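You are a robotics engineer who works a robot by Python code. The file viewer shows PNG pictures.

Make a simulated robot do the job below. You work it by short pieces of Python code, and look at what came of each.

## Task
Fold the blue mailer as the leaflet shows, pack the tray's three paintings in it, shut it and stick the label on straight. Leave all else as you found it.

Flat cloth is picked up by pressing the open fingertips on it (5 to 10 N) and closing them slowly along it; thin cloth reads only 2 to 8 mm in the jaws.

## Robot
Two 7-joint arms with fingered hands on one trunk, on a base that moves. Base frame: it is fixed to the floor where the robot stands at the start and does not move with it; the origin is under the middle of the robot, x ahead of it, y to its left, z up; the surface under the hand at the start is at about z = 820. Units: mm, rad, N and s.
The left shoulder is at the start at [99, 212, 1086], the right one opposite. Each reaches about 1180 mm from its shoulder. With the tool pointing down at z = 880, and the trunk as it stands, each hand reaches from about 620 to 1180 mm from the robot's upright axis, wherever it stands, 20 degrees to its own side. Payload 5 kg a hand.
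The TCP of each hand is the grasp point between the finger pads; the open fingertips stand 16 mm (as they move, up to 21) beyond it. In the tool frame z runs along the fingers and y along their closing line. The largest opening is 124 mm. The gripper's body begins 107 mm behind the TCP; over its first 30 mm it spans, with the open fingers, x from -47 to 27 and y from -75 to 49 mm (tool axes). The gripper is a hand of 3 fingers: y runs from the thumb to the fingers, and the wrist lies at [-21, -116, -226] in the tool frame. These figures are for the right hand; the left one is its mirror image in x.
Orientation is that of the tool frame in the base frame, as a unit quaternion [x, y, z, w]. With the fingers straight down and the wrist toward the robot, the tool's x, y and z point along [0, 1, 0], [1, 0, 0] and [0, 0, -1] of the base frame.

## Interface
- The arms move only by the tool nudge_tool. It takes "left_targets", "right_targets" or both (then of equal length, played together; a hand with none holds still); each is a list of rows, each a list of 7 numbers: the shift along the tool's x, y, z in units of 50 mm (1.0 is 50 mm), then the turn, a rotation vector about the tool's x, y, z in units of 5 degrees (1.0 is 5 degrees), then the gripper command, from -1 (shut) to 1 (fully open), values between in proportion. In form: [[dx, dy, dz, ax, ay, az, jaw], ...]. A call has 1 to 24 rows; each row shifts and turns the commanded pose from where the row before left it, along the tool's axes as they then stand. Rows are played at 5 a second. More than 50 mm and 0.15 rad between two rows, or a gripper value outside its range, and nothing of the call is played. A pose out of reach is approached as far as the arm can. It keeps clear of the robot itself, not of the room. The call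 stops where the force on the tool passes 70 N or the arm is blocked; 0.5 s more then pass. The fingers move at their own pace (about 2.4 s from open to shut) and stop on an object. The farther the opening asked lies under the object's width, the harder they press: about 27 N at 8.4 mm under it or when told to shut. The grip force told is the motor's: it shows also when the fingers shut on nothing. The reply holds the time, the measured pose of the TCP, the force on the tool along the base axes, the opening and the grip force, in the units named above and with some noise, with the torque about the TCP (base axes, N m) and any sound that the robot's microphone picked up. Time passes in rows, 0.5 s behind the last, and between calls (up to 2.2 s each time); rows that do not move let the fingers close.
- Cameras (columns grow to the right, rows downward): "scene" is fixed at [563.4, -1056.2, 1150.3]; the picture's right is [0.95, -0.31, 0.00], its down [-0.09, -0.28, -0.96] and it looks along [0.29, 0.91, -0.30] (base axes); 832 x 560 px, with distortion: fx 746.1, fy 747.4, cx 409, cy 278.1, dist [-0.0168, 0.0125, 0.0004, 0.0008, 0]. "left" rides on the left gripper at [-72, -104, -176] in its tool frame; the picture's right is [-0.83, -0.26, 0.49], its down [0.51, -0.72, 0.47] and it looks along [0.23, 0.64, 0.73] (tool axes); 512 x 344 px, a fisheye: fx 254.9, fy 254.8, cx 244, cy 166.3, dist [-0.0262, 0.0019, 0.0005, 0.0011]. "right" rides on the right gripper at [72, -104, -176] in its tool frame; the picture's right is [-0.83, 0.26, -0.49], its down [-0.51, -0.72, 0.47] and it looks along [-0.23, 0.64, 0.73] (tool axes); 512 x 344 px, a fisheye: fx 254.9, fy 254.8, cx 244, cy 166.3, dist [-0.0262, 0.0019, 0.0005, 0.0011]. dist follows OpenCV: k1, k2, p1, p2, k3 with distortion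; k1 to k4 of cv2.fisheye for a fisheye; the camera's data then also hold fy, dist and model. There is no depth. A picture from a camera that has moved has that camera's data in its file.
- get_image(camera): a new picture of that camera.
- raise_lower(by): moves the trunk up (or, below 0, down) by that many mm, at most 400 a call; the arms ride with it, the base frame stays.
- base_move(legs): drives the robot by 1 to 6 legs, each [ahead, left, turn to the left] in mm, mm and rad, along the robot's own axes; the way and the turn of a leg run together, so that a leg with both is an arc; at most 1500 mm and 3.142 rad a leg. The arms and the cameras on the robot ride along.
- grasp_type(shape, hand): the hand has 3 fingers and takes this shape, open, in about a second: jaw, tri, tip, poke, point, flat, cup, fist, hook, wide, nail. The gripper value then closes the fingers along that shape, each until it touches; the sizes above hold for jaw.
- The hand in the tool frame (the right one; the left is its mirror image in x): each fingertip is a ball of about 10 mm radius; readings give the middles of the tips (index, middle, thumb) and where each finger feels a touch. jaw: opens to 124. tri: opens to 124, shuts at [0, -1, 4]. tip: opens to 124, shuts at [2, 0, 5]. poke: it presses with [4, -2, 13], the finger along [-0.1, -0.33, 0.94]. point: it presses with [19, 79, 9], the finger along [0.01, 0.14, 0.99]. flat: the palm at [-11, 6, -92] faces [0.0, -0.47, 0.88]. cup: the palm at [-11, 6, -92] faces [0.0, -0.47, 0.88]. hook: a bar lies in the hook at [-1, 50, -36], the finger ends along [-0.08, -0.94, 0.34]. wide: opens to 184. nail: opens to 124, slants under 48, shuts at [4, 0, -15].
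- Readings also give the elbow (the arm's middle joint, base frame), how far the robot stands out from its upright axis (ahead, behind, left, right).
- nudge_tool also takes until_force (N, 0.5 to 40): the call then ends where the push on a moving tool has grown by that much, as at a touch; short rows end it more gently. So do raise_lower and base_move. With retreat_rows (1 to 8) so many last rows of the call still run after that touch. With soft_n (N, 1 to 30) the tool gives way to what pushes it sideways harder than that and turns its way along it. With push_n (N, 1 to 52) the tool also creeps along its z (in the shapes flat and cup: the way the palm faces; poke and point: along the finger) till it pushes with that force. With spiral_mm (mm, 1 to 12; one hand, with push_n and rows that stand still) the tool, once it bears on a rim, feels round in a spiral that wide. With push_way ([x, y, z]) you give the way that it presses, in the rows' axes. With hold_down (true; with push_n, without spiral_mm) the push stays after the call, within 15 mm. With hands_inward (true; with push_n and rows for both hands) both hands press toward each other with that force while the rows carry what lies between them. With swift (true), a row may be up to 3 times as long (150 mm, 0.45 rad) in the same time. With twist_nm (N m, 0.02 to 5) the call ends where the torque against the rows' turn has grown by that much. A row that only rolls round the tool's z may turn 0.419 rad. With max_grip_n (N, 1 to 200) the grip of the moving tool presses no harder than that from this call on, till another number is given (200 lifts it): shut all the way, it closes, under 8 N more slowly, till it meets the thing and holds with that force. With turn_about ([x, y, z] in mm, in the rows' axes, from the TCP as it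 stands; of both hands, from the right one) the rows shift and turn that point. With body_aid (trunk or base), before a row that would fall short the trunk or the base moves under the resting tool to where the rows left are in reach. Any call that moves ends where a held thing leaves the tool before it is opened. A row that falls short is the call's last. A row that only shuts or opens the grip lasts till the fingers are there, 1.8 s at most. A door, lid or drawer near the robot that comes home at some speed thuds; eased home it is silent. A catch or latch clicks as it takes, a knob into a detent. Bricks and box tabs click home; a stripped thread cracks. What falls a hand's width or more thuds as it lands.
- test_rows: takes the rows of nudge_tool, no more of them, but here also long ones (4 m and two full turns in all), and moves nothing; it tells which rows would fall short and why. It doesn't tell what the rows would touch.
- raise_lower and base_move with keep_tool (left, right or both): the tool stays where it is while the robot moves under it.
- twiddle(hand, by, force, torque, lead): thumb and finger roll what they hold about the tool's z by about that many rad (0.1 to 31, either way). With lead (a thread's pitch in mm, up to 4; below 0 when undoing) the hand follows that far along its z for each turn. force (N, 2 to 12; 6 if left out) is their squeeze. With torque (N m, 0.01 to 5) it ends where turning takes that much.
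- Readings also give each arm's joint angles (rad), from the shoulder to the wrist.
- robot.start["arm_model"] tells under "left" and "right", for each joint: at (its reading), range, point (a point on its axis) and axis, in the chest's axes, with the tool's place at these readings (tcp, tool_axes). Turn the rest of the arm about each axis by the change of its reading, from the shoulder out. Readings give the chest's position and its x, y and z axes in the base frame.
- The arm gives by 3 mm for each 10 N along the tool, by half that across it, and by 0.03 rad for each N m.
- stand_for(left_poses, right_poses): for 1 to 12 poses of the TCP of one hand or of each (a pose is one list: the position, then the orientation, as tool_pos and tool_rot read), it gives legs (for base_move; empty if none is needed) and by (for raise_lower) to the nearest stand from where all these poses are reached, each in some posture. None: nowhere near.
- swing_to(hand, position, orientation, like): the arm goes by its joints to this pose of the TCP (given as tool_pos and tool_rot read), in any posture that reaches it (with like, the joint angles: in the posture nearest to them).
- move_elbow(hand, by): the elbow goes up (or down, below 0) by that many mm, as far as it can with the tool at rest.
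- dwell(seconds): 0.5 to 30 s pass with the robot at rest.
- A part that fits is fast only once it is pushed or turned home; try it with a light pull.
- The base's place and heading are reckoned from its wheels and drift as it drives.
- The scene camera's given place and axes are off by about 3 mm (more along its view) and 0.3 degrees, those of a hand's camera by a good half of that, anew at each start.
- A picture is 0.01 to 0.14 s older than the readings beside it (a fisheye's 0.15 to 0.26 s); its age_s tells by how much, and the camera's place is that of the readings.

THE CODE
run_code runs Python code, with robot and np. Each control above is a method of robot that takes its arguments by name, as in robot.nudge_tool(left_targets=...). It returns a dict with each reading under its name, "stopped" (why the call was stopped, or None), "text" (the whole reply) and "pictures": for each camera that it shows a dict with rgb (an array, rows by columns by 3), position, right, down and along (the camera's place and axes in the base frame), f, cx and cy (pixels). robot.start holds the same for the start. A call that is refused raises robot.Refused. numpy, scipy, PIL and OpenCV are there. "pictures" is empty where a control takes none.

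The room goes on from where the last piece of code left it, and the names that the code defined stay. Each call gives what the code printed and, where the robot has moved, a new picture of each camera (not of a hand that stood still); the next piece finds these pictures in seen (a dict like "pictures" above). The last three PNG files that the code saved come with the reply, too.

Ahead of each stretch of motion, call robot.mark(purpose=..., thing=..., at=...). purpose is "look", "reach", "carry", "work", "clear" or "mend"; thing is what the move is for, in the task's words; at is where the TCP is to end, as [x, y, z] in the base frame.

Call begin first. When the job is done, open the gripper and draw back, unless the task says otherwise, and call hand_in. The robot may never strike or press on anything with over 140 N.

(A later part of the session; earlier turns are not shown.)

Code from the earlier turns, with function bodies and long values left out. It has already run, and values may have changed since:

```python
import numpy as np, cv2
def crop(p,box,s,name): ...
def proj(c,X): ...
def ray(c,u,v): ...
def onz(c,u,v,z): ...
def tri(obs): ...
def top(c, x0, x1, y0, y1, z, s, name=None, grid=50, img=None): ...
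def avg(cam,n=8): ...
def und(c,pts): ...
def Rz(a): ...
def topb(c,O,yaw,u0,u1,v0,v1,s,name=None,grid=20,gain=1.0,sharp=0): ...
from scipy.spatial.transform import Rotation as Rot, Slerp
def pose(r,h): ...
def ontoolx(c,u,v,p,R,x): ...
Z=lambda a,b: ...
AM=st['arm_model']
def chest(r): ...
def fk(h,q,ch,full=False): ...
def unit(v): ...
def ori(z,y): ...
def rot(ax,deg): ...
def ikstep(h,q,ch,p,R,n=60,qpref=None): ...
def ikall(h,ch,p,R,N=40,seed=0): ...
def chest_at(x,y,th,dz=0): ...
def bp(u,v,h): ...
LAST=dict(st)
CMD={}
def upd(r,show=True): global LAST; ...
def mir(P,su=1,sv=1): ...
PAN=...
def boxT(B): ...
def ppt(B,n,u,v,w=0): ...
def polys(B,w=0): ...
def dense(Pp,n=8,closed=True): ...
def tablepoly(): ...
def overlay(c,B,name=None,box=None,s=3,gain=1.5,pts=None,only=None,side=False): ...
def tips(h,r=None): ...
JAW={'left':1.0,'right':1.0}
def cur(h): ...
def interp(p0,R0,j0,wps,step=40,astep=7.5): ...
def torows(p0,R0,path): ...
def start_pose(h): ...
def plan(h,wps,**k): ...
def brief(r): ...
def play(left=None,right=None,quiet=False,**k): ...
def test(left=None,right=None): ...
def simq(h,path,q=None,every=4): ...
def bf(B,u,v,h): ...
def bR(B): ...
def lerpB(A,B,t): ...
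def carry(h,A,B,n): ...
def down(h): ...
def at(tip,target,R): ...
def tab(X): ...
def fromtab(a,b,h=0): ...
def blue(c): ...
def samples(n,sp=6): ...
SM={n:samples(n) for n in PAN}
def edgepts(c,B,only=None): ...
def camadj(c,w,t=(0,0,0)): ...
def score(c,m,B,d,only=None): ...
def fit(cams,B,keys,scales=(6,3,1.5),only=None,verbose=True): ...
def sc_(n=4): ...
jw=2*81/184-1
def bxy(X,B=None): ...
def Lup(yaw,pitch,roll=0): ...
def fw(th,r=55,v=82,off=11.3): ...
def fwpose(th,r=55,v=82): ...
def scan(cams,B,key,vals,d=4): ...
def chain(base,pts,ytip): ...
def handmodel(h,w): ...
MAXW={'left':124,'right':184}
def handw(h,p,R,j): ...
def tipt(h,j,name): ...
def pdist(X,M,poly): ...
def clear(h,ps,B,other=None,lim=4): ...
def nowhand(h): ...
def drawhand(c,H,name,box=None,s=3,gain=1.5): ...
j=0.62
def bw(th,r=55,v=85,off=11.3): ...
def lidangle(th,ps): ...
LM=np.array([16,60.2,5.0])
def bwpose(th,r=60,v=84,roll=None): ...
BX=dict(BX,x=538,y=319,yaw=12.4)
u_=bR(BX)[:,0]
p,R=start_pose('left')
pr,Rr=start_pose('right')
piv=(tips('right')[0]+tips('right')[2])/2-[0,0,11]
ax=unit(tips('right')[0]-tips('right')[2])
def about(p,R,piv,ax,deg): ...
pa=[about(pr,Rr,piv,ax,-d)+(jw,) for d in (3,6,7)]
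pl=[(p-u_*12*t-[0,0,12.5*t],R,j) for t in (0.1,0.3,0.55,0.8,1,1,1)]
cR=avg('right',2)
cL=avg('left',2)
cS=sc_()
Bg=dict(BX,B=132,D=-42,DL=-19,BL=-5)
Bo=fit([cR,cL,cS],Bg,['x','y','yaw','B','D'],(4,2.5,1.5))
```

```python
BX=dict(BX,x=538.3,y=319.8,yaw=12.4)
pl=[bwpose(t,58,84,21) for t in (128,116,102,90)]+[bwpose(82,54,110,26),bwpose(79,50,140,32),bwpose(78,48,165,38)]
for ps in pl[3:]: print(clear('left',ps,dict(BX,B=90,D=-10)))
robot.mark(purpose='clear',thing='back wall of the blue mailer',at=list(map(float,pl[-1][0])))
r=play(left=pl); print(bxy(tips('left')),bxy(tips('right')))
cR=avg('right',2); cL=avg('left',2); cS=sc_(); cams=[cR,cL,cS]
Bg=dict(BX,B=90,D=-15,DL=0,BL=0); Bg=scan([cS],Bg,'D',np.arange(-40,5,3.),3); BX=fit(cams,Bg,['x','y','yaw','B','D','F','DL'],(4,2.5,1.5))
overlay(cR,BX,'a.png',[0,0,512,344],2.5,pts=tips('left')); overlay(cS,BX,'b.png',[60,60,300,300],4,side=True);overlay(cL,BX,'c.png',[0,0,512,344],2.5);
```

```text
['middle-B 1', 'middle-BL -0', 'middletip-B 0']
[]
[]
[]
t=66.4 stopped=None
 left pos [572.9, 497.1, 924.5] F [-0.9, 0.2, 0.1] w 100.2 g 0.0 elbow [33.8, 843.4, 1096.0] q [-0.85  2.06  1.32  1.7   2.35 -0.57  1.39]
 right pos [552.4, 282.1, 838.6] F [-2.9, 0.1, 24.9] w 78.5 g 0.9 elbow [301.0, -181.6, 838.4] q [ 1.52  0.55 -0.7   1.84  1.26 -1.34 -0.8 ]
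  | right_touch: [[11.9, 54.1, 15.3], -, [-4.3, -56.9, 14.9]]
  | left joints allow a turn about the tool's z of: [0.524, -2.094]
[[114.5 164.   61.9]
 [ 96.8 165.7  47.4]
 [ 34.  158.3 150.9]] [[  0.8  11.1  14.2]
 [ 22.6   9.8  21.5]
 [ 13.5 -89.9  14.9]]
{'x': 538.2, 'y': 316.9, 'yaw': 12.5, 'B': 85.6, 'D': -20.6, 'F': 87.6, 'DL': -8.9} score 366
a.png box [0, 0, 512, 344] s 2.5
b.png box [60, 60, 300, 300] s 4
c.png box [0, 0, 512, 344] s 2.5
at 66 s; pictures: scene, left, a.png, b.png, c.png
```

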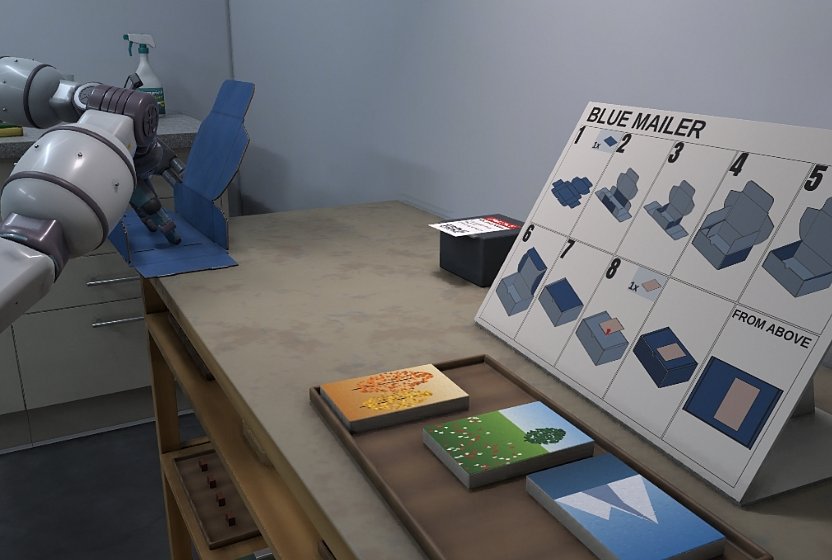

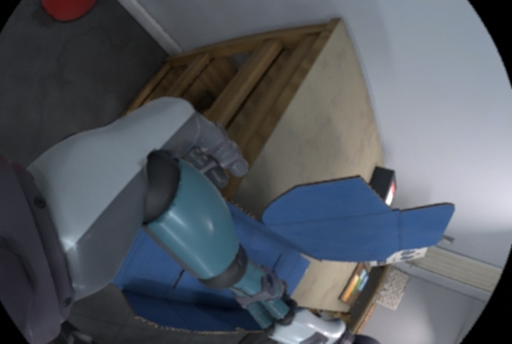

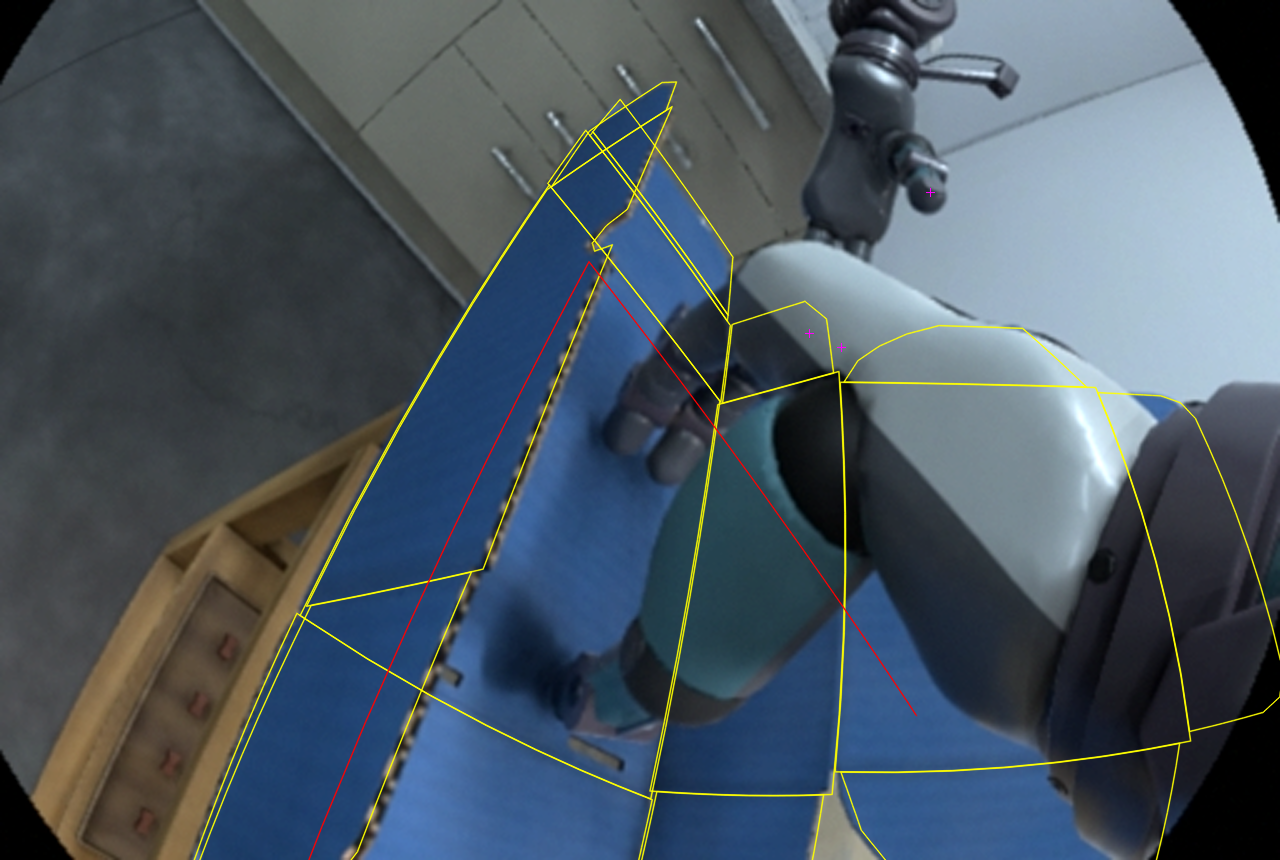

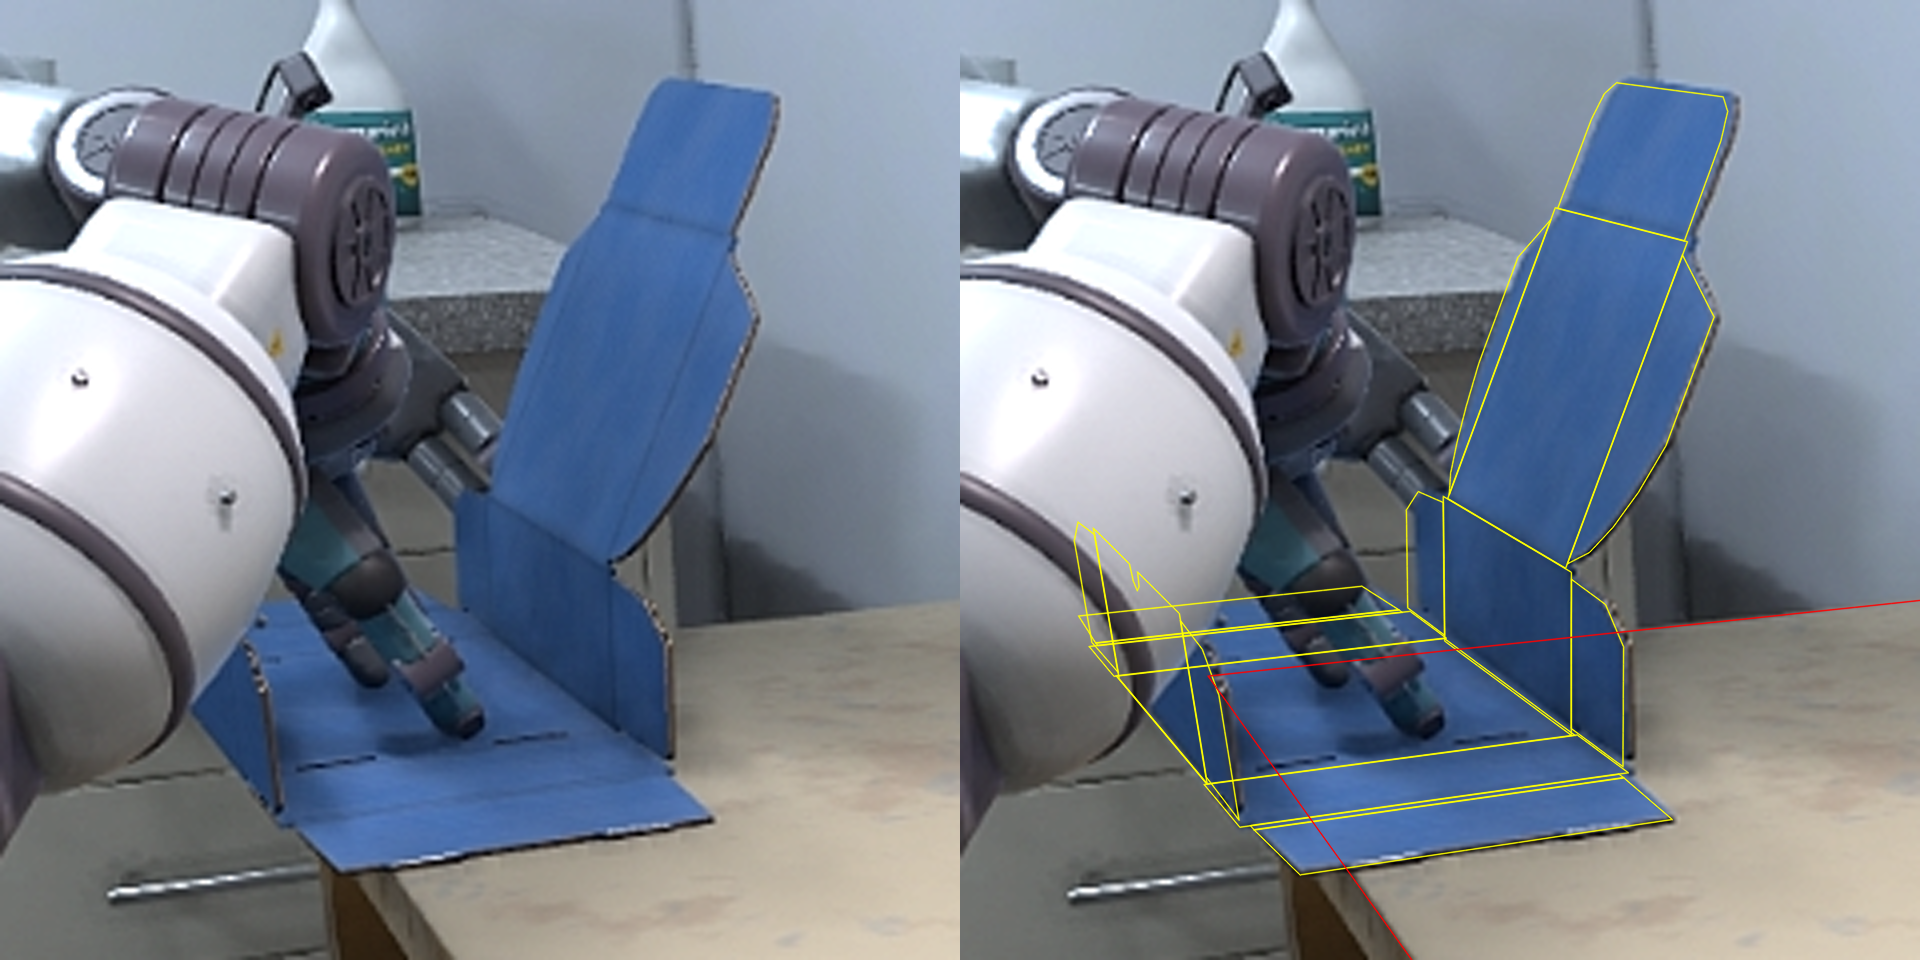

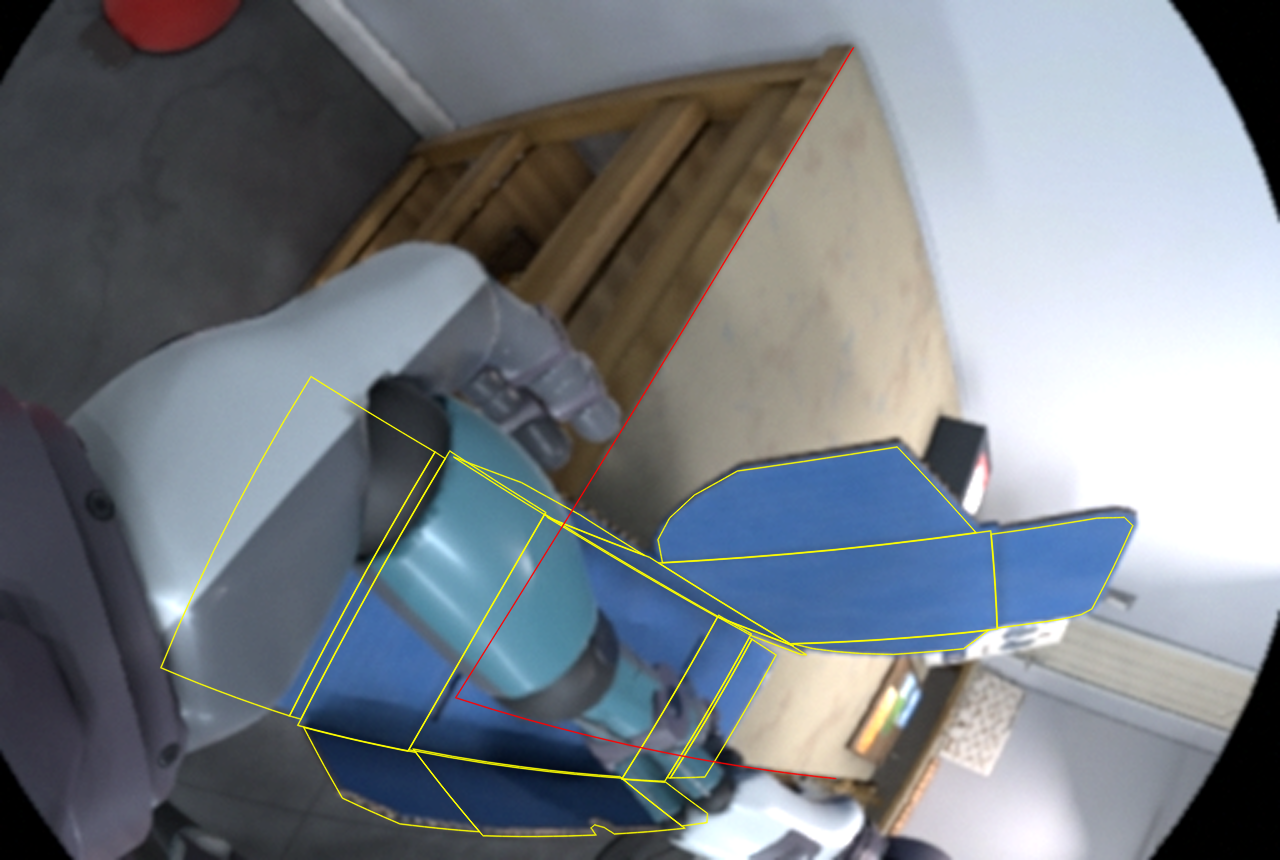

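```python
def boxT(B):
    T={}; M=np.eye(4); M[:3,:3]=Rz(np.radians(B['yaw'])); M[:3,3]=[B['x'],B['y'],B['z']]; T['base']=M
    for n,(par,hp,od,poly) in PAN.items():
        if par is None: continue
        ax=np.array([od[1],-od[0],0.]); a=np.radians(B.get(n,0)); K=np.array([[0,0,ax[1]],[0,0,-ax[0]],[-ax[1],ax[0],0]]); Ri=np.eye(3)+np.sin(a)*K+(1-np.cos(a))*K@K
        pt=np.array([hp[0],hp[1],1.3]); M=np.eye(4); M[:3,:3]=Ri; M[:3,3]=pt-Ri@pt; T[n]=T[par]@M
    return T
def faceoff(c,M,poly):
    cen=M[:3,:3]@np.r_[np.mean(poly,0),0]+M[:3,3]; return M[:3,2]*1.3*np.sign((c['position']-cen)@M[:3,2])
def edgepts(c,B,only=None):
    T=boxT(B); X=[];N=[];Tt=[]
    for n in PAN:
        if only and n not in only: continue
        S,Nn,Tn=SM[n]; M=T[n]; X.append(S@M[:3,:3].T+M[:3,3]+faceoff(c,M,PAN[n][3])); N.append(Nn@M[:3,:3].T); Tt.append(Tn@M[:3,:3].T)
    X=np.vstack(X);N=np.vstack(N);Tt=np.vstack(Tt)
    uv=proj(c,X); t=proj(c,X+Tt)-uv; n=np.stack([t[:,1],-t[:,0]],1); n/=np.linalg.norm(n,axis=1,keepdims=True)+1e-9
    n*=np.sign(np.sum(n*(proj(c,X+N)-uv),1))[:,None]
    return uv,n
def polys(B,w=0):
    T=boxT(B); return {n:np.array([[a,b,0] for a,b in PAN[n][3]],float)@T[n][:3,:3].T+T[n][:3,3] for n in PAN}
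BX=fit(cams,BX,['x','y','yaw','B','D','F','DL'],(2.5,1.5))
MAXW['left']=184
# tip middles for the wide shape, from the readings so far (right hand; x mirrored for the left)
WTAB=np.array([[0,10.3,5.0],[31,25.5,4.6],[81,50.3,4.7],[100,60.5,4.8],[124,72,3.3],[168,93.8,-11.3],[184,102,-19]])
def tipy(w): return np.interp(w,WTAB[:,0],WTAB[:,1]),np.interp(w,WTAB[:,0],WTAB[:,2])
def earpose(h,B,phi,pitch=25,hh=38,r=55,gap=0):
    s_=1 if h=='left' else -1; t=np.radians(phi); off=12.6+gap
    uu=76-r*np.sin(t)+off*np.cos(t); vv=104.3+r*np.cos(t)+off*np.sin(t)
    w=min(184,2*uu-20); y_,z_=tipy(w); Rr=bR(B)@ori([0,-s_*np.cos(np.radians(pitch)),-np.sin(np.radians(pitch))],[1,0,0])
    return (at([0,0,z_],bf(B,0,s_*vv,hh),Rr),Rr,2*w/184-1)
for phi in (0,20,45,70,90,110,125,136):
    ps=earpose('left',BX,phi); print(phi,round(ps[2],2),clear('left',ps,dict(BX,FL=phi,BL=phi),nowhand('right')))
overlay(cR,BX,'a.png',[0,0,512,344],2.5);
```

```text
{'x': 539.5, 'y': 317.3, 'yaw': 12.5, 'B': 86.4, 'D': -21.7, 'F': 88.1, 'DL': -9.1} score 364
0 0.71 ['index-BL -4', 'indextip-BL -3', 'middle-BL 0', 'middletip-BL -1', 'thumb-FL -11', 'thumbtip-FL -1']
20 0.28 ['index-BL -0', 'indextip-BL -4', 'middletip-BL 1', 'thumb-FL -1', 'thumbtip-FL -1']
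45 -0.22 ['index-BL -1', 'indextip-BL -7', 'middletip-BL 1', 'thumb-FL 2', 'thumbtip-FL -2']
70 -0.6 ['index-BL -1', 'indextip-BL -7', 'middletip-BL 2', 'thumb-FL 4', 'thumbtip-FL -2']
90 -0.76 ['index-BL -1', 'indextip-BL -6', 'middletip-BL 3', 'thumbtip-FL -1']
110 -0.78 ['index-BL -1', 'indextip-BL -4', 'middletip-BL 4', 'thumbtip-FL -0']
125 -0.7 ['index-BL -2', 'indextip-BL -3', 'middletip-BL 4', 'thumbtip-FL -0']
136 -0.59 ['index-BL -2', 'indextip-BL -3', 'middle-BL 3', 'middletip-BL 4', 'thumb-FL 4', 'thumbtip-FL -0']
a.png box [0, 0, 512, 344] s 2.5
at 66 s; pictures: a.png
```

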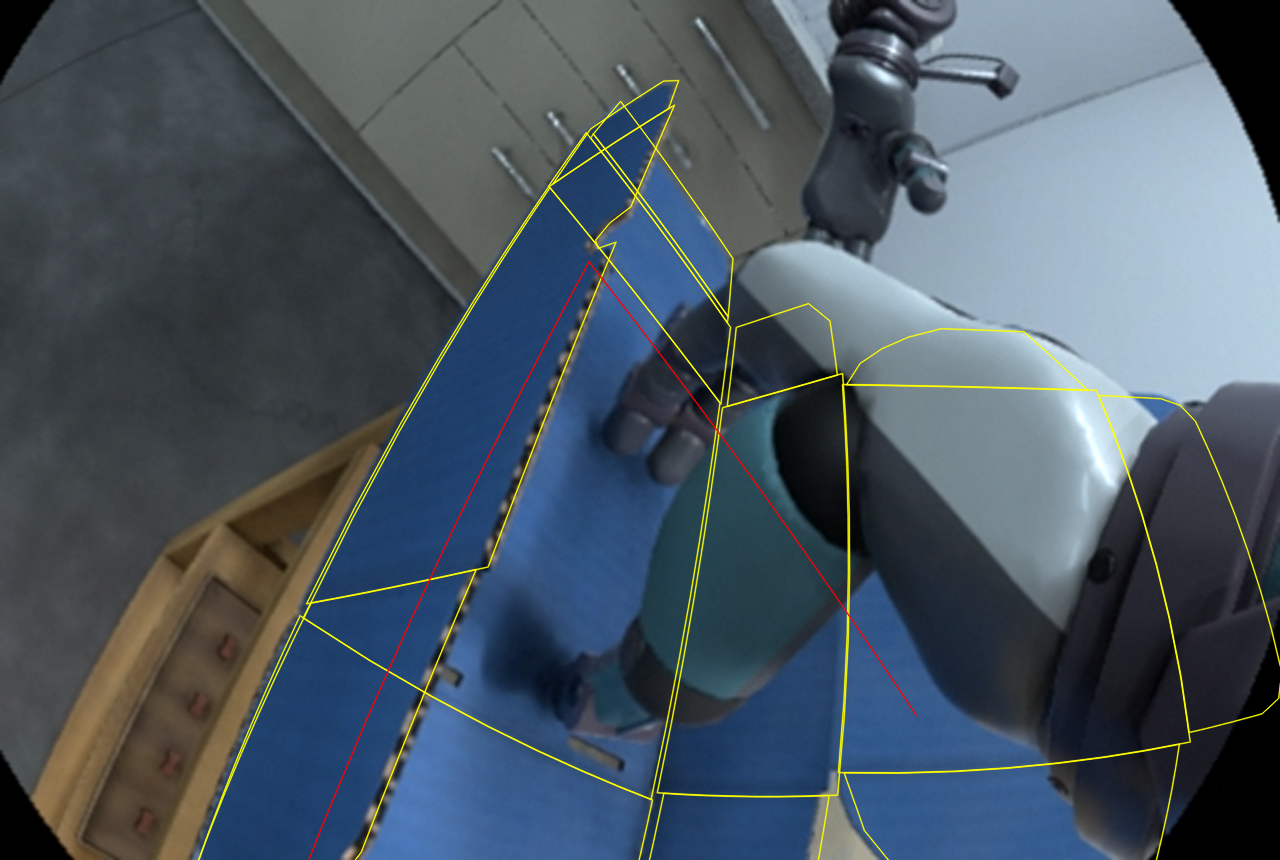

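```python
BX=dict(BX,x=539,y=318.3,yaw=12.5)
robot.mark(purpose='reach',thing='left ears of the blue mailer',at=list(map(float,bf(BX,0,150,30))))
r=upd(robot.grasp_type(shape='wide',hand='left'),False); JAW['left']=1.0
def earpose(h,B,phi,pitch=15,hh=31,r=55,gap=0,yaw=0):
    s_=1 if h=='left' else -1; t=np.radians(phi); off=12.6+gap
    uu=76-r*np.sin(t)+off*np.cos(t); vv=104.3+r*np.cos(t)+off*np.sin(t)
    w=min(184,2*uu-20); y_,z_=tipy(w); Rr=bR(B)@rot([0,0,1],yaw*s_)@ori([0,-s_*np.cos(np.radians(pitch)),-np.sin(np.radians(pitch))],[1,0,0])
    return (at([0,0,z_],bf(B,0,s_*vv,hh),Rr),Rr,2*w/184-1)
WLM=np.array([16,102,-19.])
pl=[]; p,R=start_pose('left'); print(bxy(p+R@WLM))
for k,ro in enumerate((45,52,59,66,73,79,85,90)):
    Rr=bR(BX)@rot([1,0,0],np.interp(ro,[38,90],[3,15]))@Lup(0,0,-ro)
    pl.append((at(WLM,bf(BX,np.interp(ro,[38,90],[120,103]),np.interp(ro,[38,90],[188,171]),np.interp(ro,[38,90],[15,17])),Rr),Rr,1.0))
for ps in pl: print(bxy(ps[0]+ps[1]@np.array([0,-102,-19])),clear('left',ps,BX,nowhand('right')))
test(left=pl+[earpose('left',BX,t) for t in (0,30,60,90,136)])
r=play(left=pl); print(r['left_fingertips'],bxy(tips('left')))
```

```text
[122.7 192.7  13.5]
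[-15.2 173.2 170.3] []
[-35.5 168.4 152.9] []
[-53.5 164.9 133.5] []
[-69.  162.8 112.3] []
[-81.9 162.2  89.9] []
[-90.6 162.8  69.9] ['thumb-FL -2', 'thumbtip-FL -0']
[-97.2 164.6  49.5] ['thumb-FL -6']
[-101.   166.9   32.5] ['thumb-FL -2']
left 13 rows: left hand would fall short: row 7, 8 (row 7: joint 1, 5 at its end (1 is at the shoulder); short by 5.0 mm and 0.052 rad; another posture of the arm reaches the last pose; with body_aid the robot looks for a place from which the rows are in reach)
left fingertips at the last pose, as now bent (base frame): [[617.0, 432.0, 867.0], [615.0, 437.0, 843.0], [417.0, 390.0, 858.0]]
t=69.5 stopped=None
 left pos [512.7, 464.4, 863.9] F [0.3, 0.8, 7.7] w 183.7 g 0.0 elbow [-18.5, 863.6, 1036.8] q [-1.13  1.96  1.43  1.92  2.86 -0.09  0.04]
 right pos [552.5, 281.9, 837.5] F [-2.0, 0.2, 25.7] w 78.7 g 1.0 elbow [302.5, -179.2, 837.5] q [ 1.52  0.55 -0.7   1.84  1.26 -1.34 -0.8 ]
  | left_touch: [-, -, [3.2, -87.5, -22.1]]
  | left hand out of reach, approached as far as the arm can: row 7 (row 7: joint 1, 5 at its end (1 is at the shoulder); short by 5.0 mm and 0.052 rad)
  | right_touch: [[12.7, 54.8, 14.7], -, [-4.0, -57.0, 14.2]]
  | left joints allow a turn about the tool's z of: [0.0, -2.967]
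[[-9.4, 101.6, -19.6], [16.1, 101.6, -18.0], [-4.0, -104.1, -20.3]] [[108.  168.1  42.5]
 [104.3 172.5  17.6]
 [-96.4 164.1  66.5]]
at 70 s; pictures: scene, left
```

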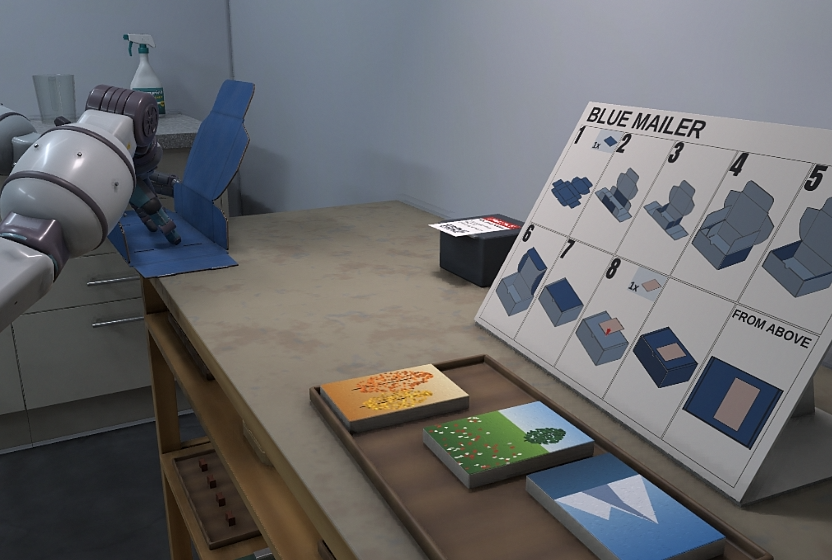

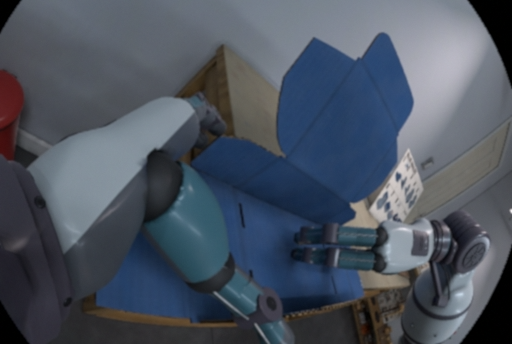

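```python
cR=avg('right',2); cL=avg('left',2); cS=sc_(); cams=[cR,cL,cS]
Bo=fit(cams,BX,['x','y','yaw','B','D','F','FL','L'],(3,1.5))
overlay(cR,Bo,'a.png',[0,0,400,344],3,pts=tips('left')); overlay(cL,Bo,'b.png',[60,0,440,344],3)
def manifold(h,p,R,N=60):
    o=ikall(h,chest(LAST),p,R,N,seed=1); 
    rg=np.random.default_rng(0); lim=np.array(AM[h]['range'])
    for i in range(N):
        q,e=ikstep(h,rg.uniform(lim[:,0],lim[:,1]),chest(LAST),p,R,40)
        if e<2e-3: o.append((q,fk(h,q,chest(LAST),True)[2][3],np.minimum(q-lim[:,0],lim[:,1]-q).min()))
    o.sort(key=lambda x:(x[0][1]>1.571,x[0][5]>0,x[1][2])); last=None
    for x in o:
        key=(x[0][1]>1.571,x[0][5]>0,int(x[1][2]//60))
        if key!=last: print('   ',x[0].round(2),'elbow z %.0f'%x[1][2],'margin %.2f'%x[2])
        last=key
for phi in (0,136):
    print(phi); manifold('left',*earpose('left',BX,phi)[:2])
```

```text
{'x': 540.0, 'y': 317.9, 'yaw': 12.5, 'B': 88.0, 'D': -24.0, 'F': 84.0, 'FL': 0.8, 'L': -1.9} score 388
a.png box [0, 0, 400, 344] s 3
b.png box [60, 0, 440, 344] s 3
0
    [ 0.93  0.17  0.23  1.91  1.2  -1.32  0.62] elbow z 645 margin 0.57
    [ 1.06 -0.17  0.53  1.91  0.96 -1.67  0.43] elbow z 666 margin 0.23
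    [ 0.91  0.66 -0.16  1.91  1.47 -0.81  0.76] elbow z 726 margin 0.61
    [ 1.01  0.9  -0.43  1.91  1.64 -0.54  0.76] elbow z 809 margin 0.61
    [ 1.11  1.   -0.6   1.91  1.75 -0.42  0.73] elbow z 852 margin 0.61
    [ 1.35  1.12 -0.95  1.91  2.04 -0.24  0.55] elbow z 922 margin 0.61
    [ 1.57  1.17 -1.22  1.91  2.44 -0.16  0.21] elbow z 964 margin 0.42
    [ 2.06  1.18 -1.82  1.91 -2.36 -0.17 -1.15] elbow z 1043 margin 0.50
    [ 2.58 -0.25  2.53  1.91 -0.84 -1.79 -1.21] elbow z 1230 margin 0.04
    [ 1.   -0.03  0.4   1.9  -2.08  1.53 -2.62] elbow z 648 margin 0.37
    [ 0.9   0.39  0.06  1.91 -1.82  1.09 -2.45] elbow z 667 margin 0.56
    [ 1.24 -0.39  0.79  1.9  -2.42  1.89 -2.91] elbow z 727 margin 0.01
    [ 1.03  0.92 -0.46  1.91 -1.48  0.51 -2.38] elbow z 817 margin 0.61
    [ 1.42  1.14 -1.03  1.91 -1.    0.21 -2.67] elbow z 936 margin 0.33
    [ 1.55  1.17 -1.2   1.91 -0.75  0.16 -2.89] elbow z 961 margin 0.11
    [ 1.94  1.19 -1.68  1.9   0.48  0.14  2.25] elbow z 1024 margin 0.61
    [ 2.45 -0.4   2.33  1.9   2.48  1.93  2.09] elbow z 1169 margin 0.00
    [ 2.57 -0.26  2.52  1.9   2.31  1.8   1.94] elbow z 1227 margin 0.05
    [-1.15  1.96  1.4   1.91 -2.52 -0.15 -1.02] elbow z 1033 margin 0.00
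    [-0.35  2.49  0.15  1.91 -1.44 -0.87 -1.62] elbow z 1268 margin 0.07
    [-1.15  1.96  1.4   1.9   0.62  0.15  2.13] elbow z 1033 margin 0.00
    [-0.48  2.21  0.49  1.9   1.5   0.54  1.5 ] elbow z 1186 margin 0.36
    [-0.42  2.3   0.36  1.9   1.58  0.65  1.5 ] elbow z 1218 margin 0.27
    [-0.34  2.55  0.1   1.9   1.73  0.93  1.53] elbow z 1279 margin 0.01
136
    [ 0.94  0.02  0.19  1.95  1.04 -1.34  0.63] elbow z 639 margin 0.42
    [ 0.92  0.36 -0.07  1.95  1.2  -1.02  0.8 ] elbow z 664 margin 0.57
    [ 0.98  0.63 -0.31  1.95  1.3  -0.74  0.92] elbow z 725 margin 0.57
    [ 1.08  0.8  -0.51  1.95  1.35 -0.54  1.01] elbow z 784 margin 0.57
    [ 1.29  0.97 -0.85  1.95  1.4  -0.31  1.12] elbow z 867 margin 0.57
    [ 1.45  1.03 -1.06  1.95  1.39 -0.2   1.19] elbow z 909 margin 0.57
    [ 1.7   1.07 -1.38  1.95  1.15 -0.06  1.52] elbow z 966 margin 0.57
    [ 0.97 -0.11  0.29  1.95 -2.17  1.46 -2.58] elbow z 646 margin 0.30
    [ 0.94  0.49 -0.18  1.95 -1.89  0.88 -2.28] elbow z 690 margin 0.57
    [ 1.01  0.7  -0.38  1.95 -1.82  0.66 -2.18] elbow z 747 margin 0.57
    [ 1.1   0.82 -0.55  1.95 -1.78  0.51 -2.12] elbow z 795 margin 0.57
    [ 1.76  1.08 -1.46  1.95 -2.33  0.04 -1.26] elbow z 978 margin 0.53
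    [ 2.18  1.05 -1.97  1.95  1.76  0.19  1.07] elbow z 1063 margin 0.57
    [ 2.59  0.85 -2.55  1.95  1.78  0.52  1.26] elbow z 1181 margin 0.02
    [-1.15  2.07  1.41  1.95 -1.27 -0.09 -2.25] elbow z 1024 margin 0.00
    [-0.41  2.52  0.31  1.95 -1.28 -0.78 -1.78] elbow z 1254 margin 0.05
    [-0.39  2.56  0.27  1.95 -1.27 -0.82 -1.76] elbow z 1264 margin 0.01
    [-1.15  2.07  1.4   1.95  1.86  0.09  0.9 ] elbow z 1024 margin 0.00
    [-0.52  2.33  0.54  1.95  1.79  0.56  1.28] elbow z 1194 margin 0.24
    [-0.46  2.41  0.42  1.95  1.82  0.66  1.32] elbow z 1224 margin 0.15
    [-0.4   2.55  0.27  1.95  1.87  0.82  1.38] elbow z 1263 margin 0.01
at 70 s; pictures: a.png, b.png
```

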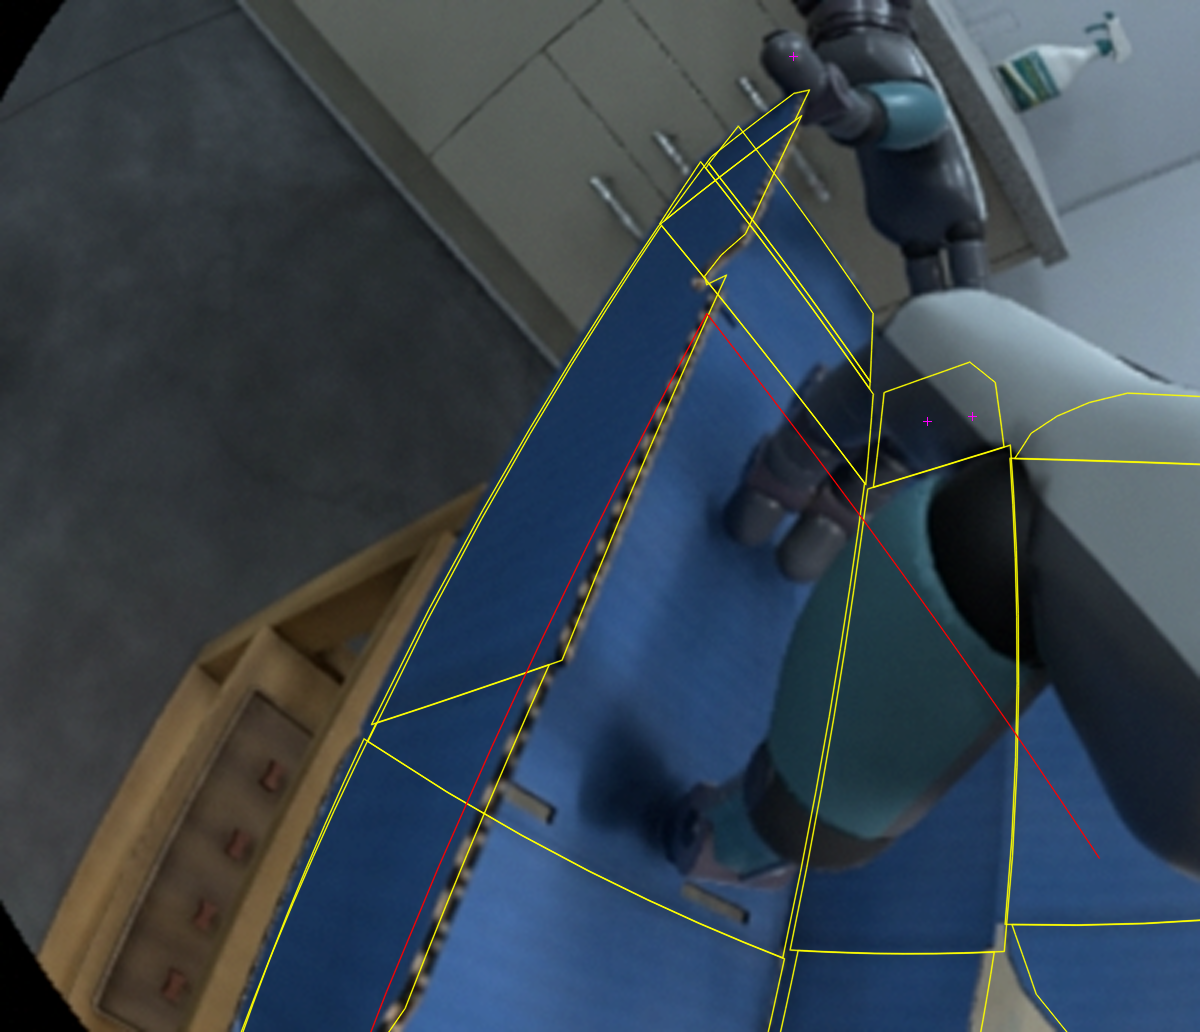

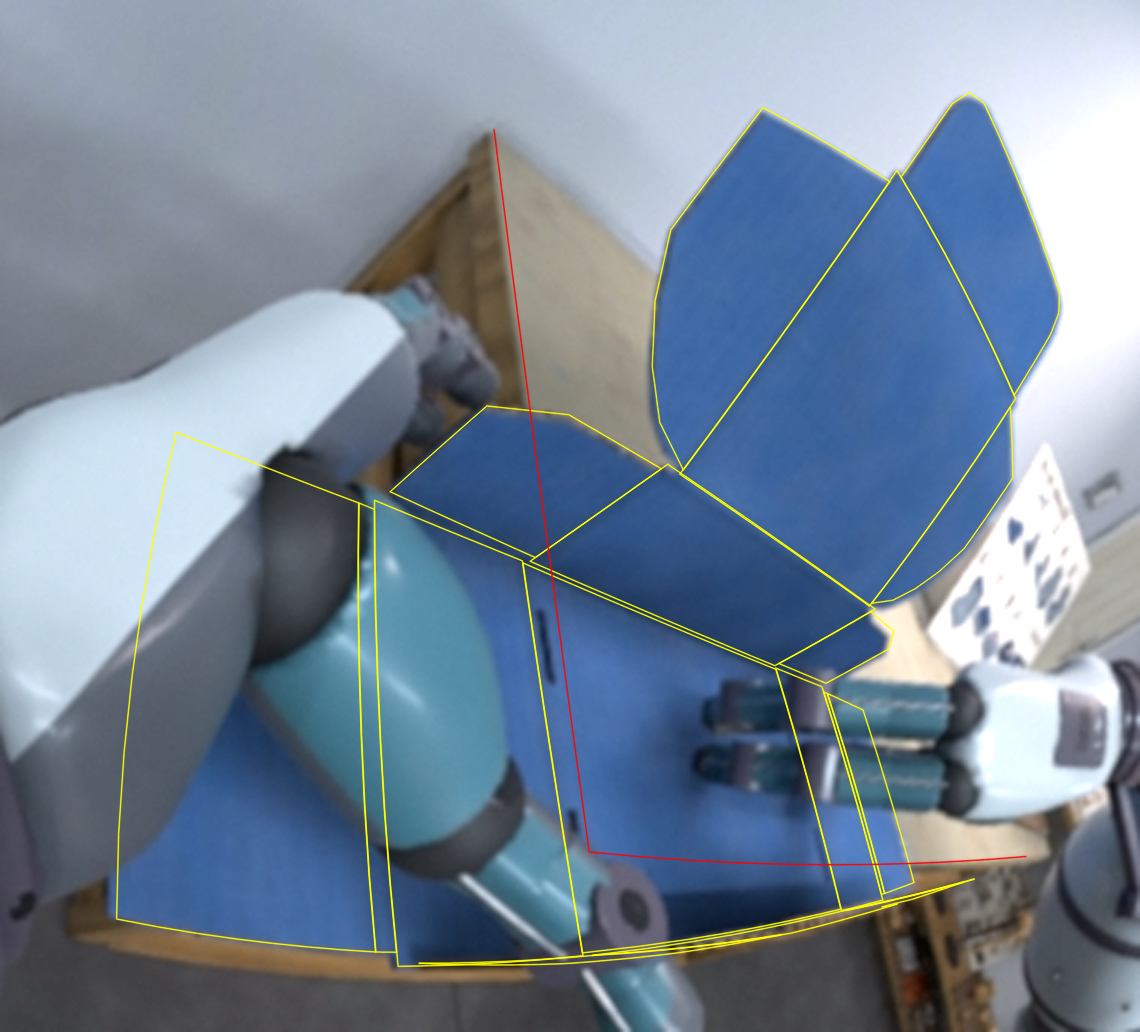

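```python
CMD.pop('left',None); p,R=cur('left'); u_=bR(BX)[:,0]; v_=bR(BX)[:,1]
Rb=bR(BX)@rot([1,0,0],12)@Lup(0,0,-72)
pl=plan('left',[(p+[0,0,16]+v_*8,Rb,1.0,12),(p+[0,0,40]+v_*150+u_*0,Rb,1.0)])
test(left=pl); q1=simq('left',pl,every=10)
Re=earpose('left',BX,0)[1]; pe=at([0,0,-19],bf(BX,-5,260,45),Re)
ch=chest(LAST)
for qs in ([1.0,0.9,-0.43,1.9,1.64,-0.54,0.76],[1.3,1.15,-0.9,1.9,2.0,-0.3,0.55]):
    q2,e=ikstep('left',np.array(qs),ch,pe,Re); print(q2,e)
    for t in np.linspace(0,1,9):
        a,b,pts,_=fk('left',q1+(q2-q1)*t,ch,True); print(round(t,2),bxy(a),'elbow',pts[3].round(0),clear('left',(a,b,1.0),BX,lim=25))
```

```text
left 6 rows: every row is in reach
left fingertips at the last pose, as now bent (base frame): [[571.0, 655.0, 886.0], [564.0, 658.0, 862.0], [381.0, 602.0, 941.0]]
0 [-0.98  1.96  1.28  1.93  2.85 -0.09  0.17] elbow(table) [-411.  541.  245.] err 0.001
5 [-0.8   1.79  1.15  1.81  2.85 -0.4   0.25] elbow(table) [-488.  572.  269.] err 0.000
[ 0.91  0.99 -0.28  1.85  1.93 -0.61  0.52] 0.0005867881933493221
0.0 [  5.9 298.3  83.2] elbow [ -99.  879. 1088.] []
0.12 [ -7.5 364.   93.2] elbow [-148.  882. 1094.] []
0.25 [-25.2 416.5  93.3] elbow [-194.  881. 1081.] []
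0.38 [-41.8 449.4  82.9] elbow [-228.  875. 1050.] []
0.5 [-51.7 458.   64.7] elbow [-245.  867. 1006.] []
0.62 [-51.4 440.   44.6] elbow [-243.  856.  955.] []
0.75 [-40.5 395.6  29.9] elbow [-219.  843.  905.] []
0.88 [-22.9 327.8  27.2] elbow [-175.  828.  862.] []
1.0 [ -5.  241.6  40.1] elbow [-113.  810.  833.] []
[ 1.13  1.19 -0.65  1.85  2.3  -0.41  0.28] 0.0005012297308613526
0.0 [  5.9 298.3  83.2] elbow [ -99.  879. 1088.] []
0.12 [ -2.4 354.7  88.8] elbow [-138.  882. 1099.] []
0.25 [-14.4 400.6  87.6] elbow [-175.  882. 1093.] []
0.38 [-26.  429.2  78.6] elbow [-203.  879. 1072.] []
0.5 [-32.9 435.6  63.8] elbow [-218.  876. 1040.] []
0.62 [-32.5 417.8  47.8] elbow [-216.  871. 1002.] []
0.75 [-25.2 376.7  36.1] elbow [-196.  866.  966.] []
0.88 [-14.3 315.9  33.1] elbow [-159.  859.  937.] []
1.0 [ -5.  241.6  40.1] elbow [-109.  852.  921.] []
at 70 s; pictures: scene
```

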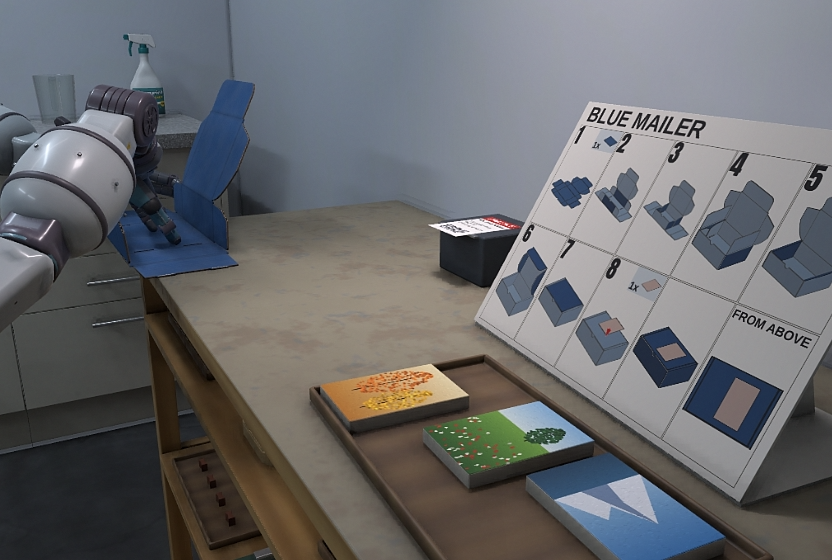

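```python
pl=plan('left',[(p+[0,0,18]+v_*8,Rb,1.0,18),(p+[0,0,35]+v_*90,Rb,1.0,45)])
robot.mark(purpose='mend',thing='left ears of the blue mailer',at=list(map(float,pe)))
r=play(left=pl)
def quat(R): return [float(x) for x in Rot.from_matrix(R).as_quat()]
pe=at([0,0,-19],bf(BX,-5,240,45),Re)
if r['stopped'] is None:
    r=upd(robot.swing_to(hand='left',position=list(map(float,pe)),orientation=quat(Re),like=[0.95,0.98,-0.33,1.87,1.9,-0.58,0.55]),False); brief(r); CMD.pop('left',None)
    print(bxy(tips('left')))
    cR=avg('right',2); cL=avg('left',2); cS=sc_(); cams=[cR,cL,cS]
    BX=fit(cams,BX,['x','y','yaw','B','D','F','FL','BL'],(3,1.5))
    overlay(cR,BX,'a.png',[0,0,400,344],3,pts=tips('left')); overlay(cL,BX,'b.png',[60,0,440,344],3)
```

```text
t=70.8 stopped=None
 left pos [494.0, 552.6, 897.4] F [0.1, 0.3, 0.6] w 183.7 g 0.1 elbow [-70.8, 878.0, 1072.7] q [-0.9   1.83  1.27  1.89  2.7  -0.28  0.39]
 right pos [552.4, 281.9, 837.5] F [-3.9, 0.8, 24.9] w 78.6 g 0.2 elbow [303.9, -182.2, 832.8] q [ 1.53  0.55 -0.7   1.85  1.26 -1.35 -0.79]
  | right_touch: [[13.2, 55.7, 14.8], -, [-3.6, -57.3, 15.1]]
  | left joints allow a turn about the tool's z of: [0.0, -2.793]
t=77.8 stopped=None
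 left pos [486.7, 534.6, 861.3] F [0.3, 0.2, 0.2] w 183.7 g 0.0 elbow [-101.6, 831.2, 866.1] q [ 1.02  1.08 -0.46  1.88  2.   -0.49  0.52]
 right pos [552.6, 282.0, 837.5] F [-1.1, -0.1, 25.3] w 79.0 g 0.2 elbow [303.9, -182.2, 832.8] q [ 1.52  0.55 -0.7   1.85  1.26 -1.35 -0.79]
  | right_touch: [[11.7, 55.7, 14.8], -, [-3.9, -57.2, 15.2]]
[[  97.3  238.9   55.3]
 [  97.4  244.    30.2]
 [-107.5  240.6   44.8]]
{'x': 540.0, 'y': 317.3, 'yaw': 12.3, 'B': 87.4, 'D': -23.2, 'F': 84.6, 'FL': 1.1, 'BL': -1.3} score 462
a.png box [0, 0, 400, 344] s 3
b.png box [60, 0, 440, 344] s 3
at 78 s; pictures: scene, left, a.png, b.png
```

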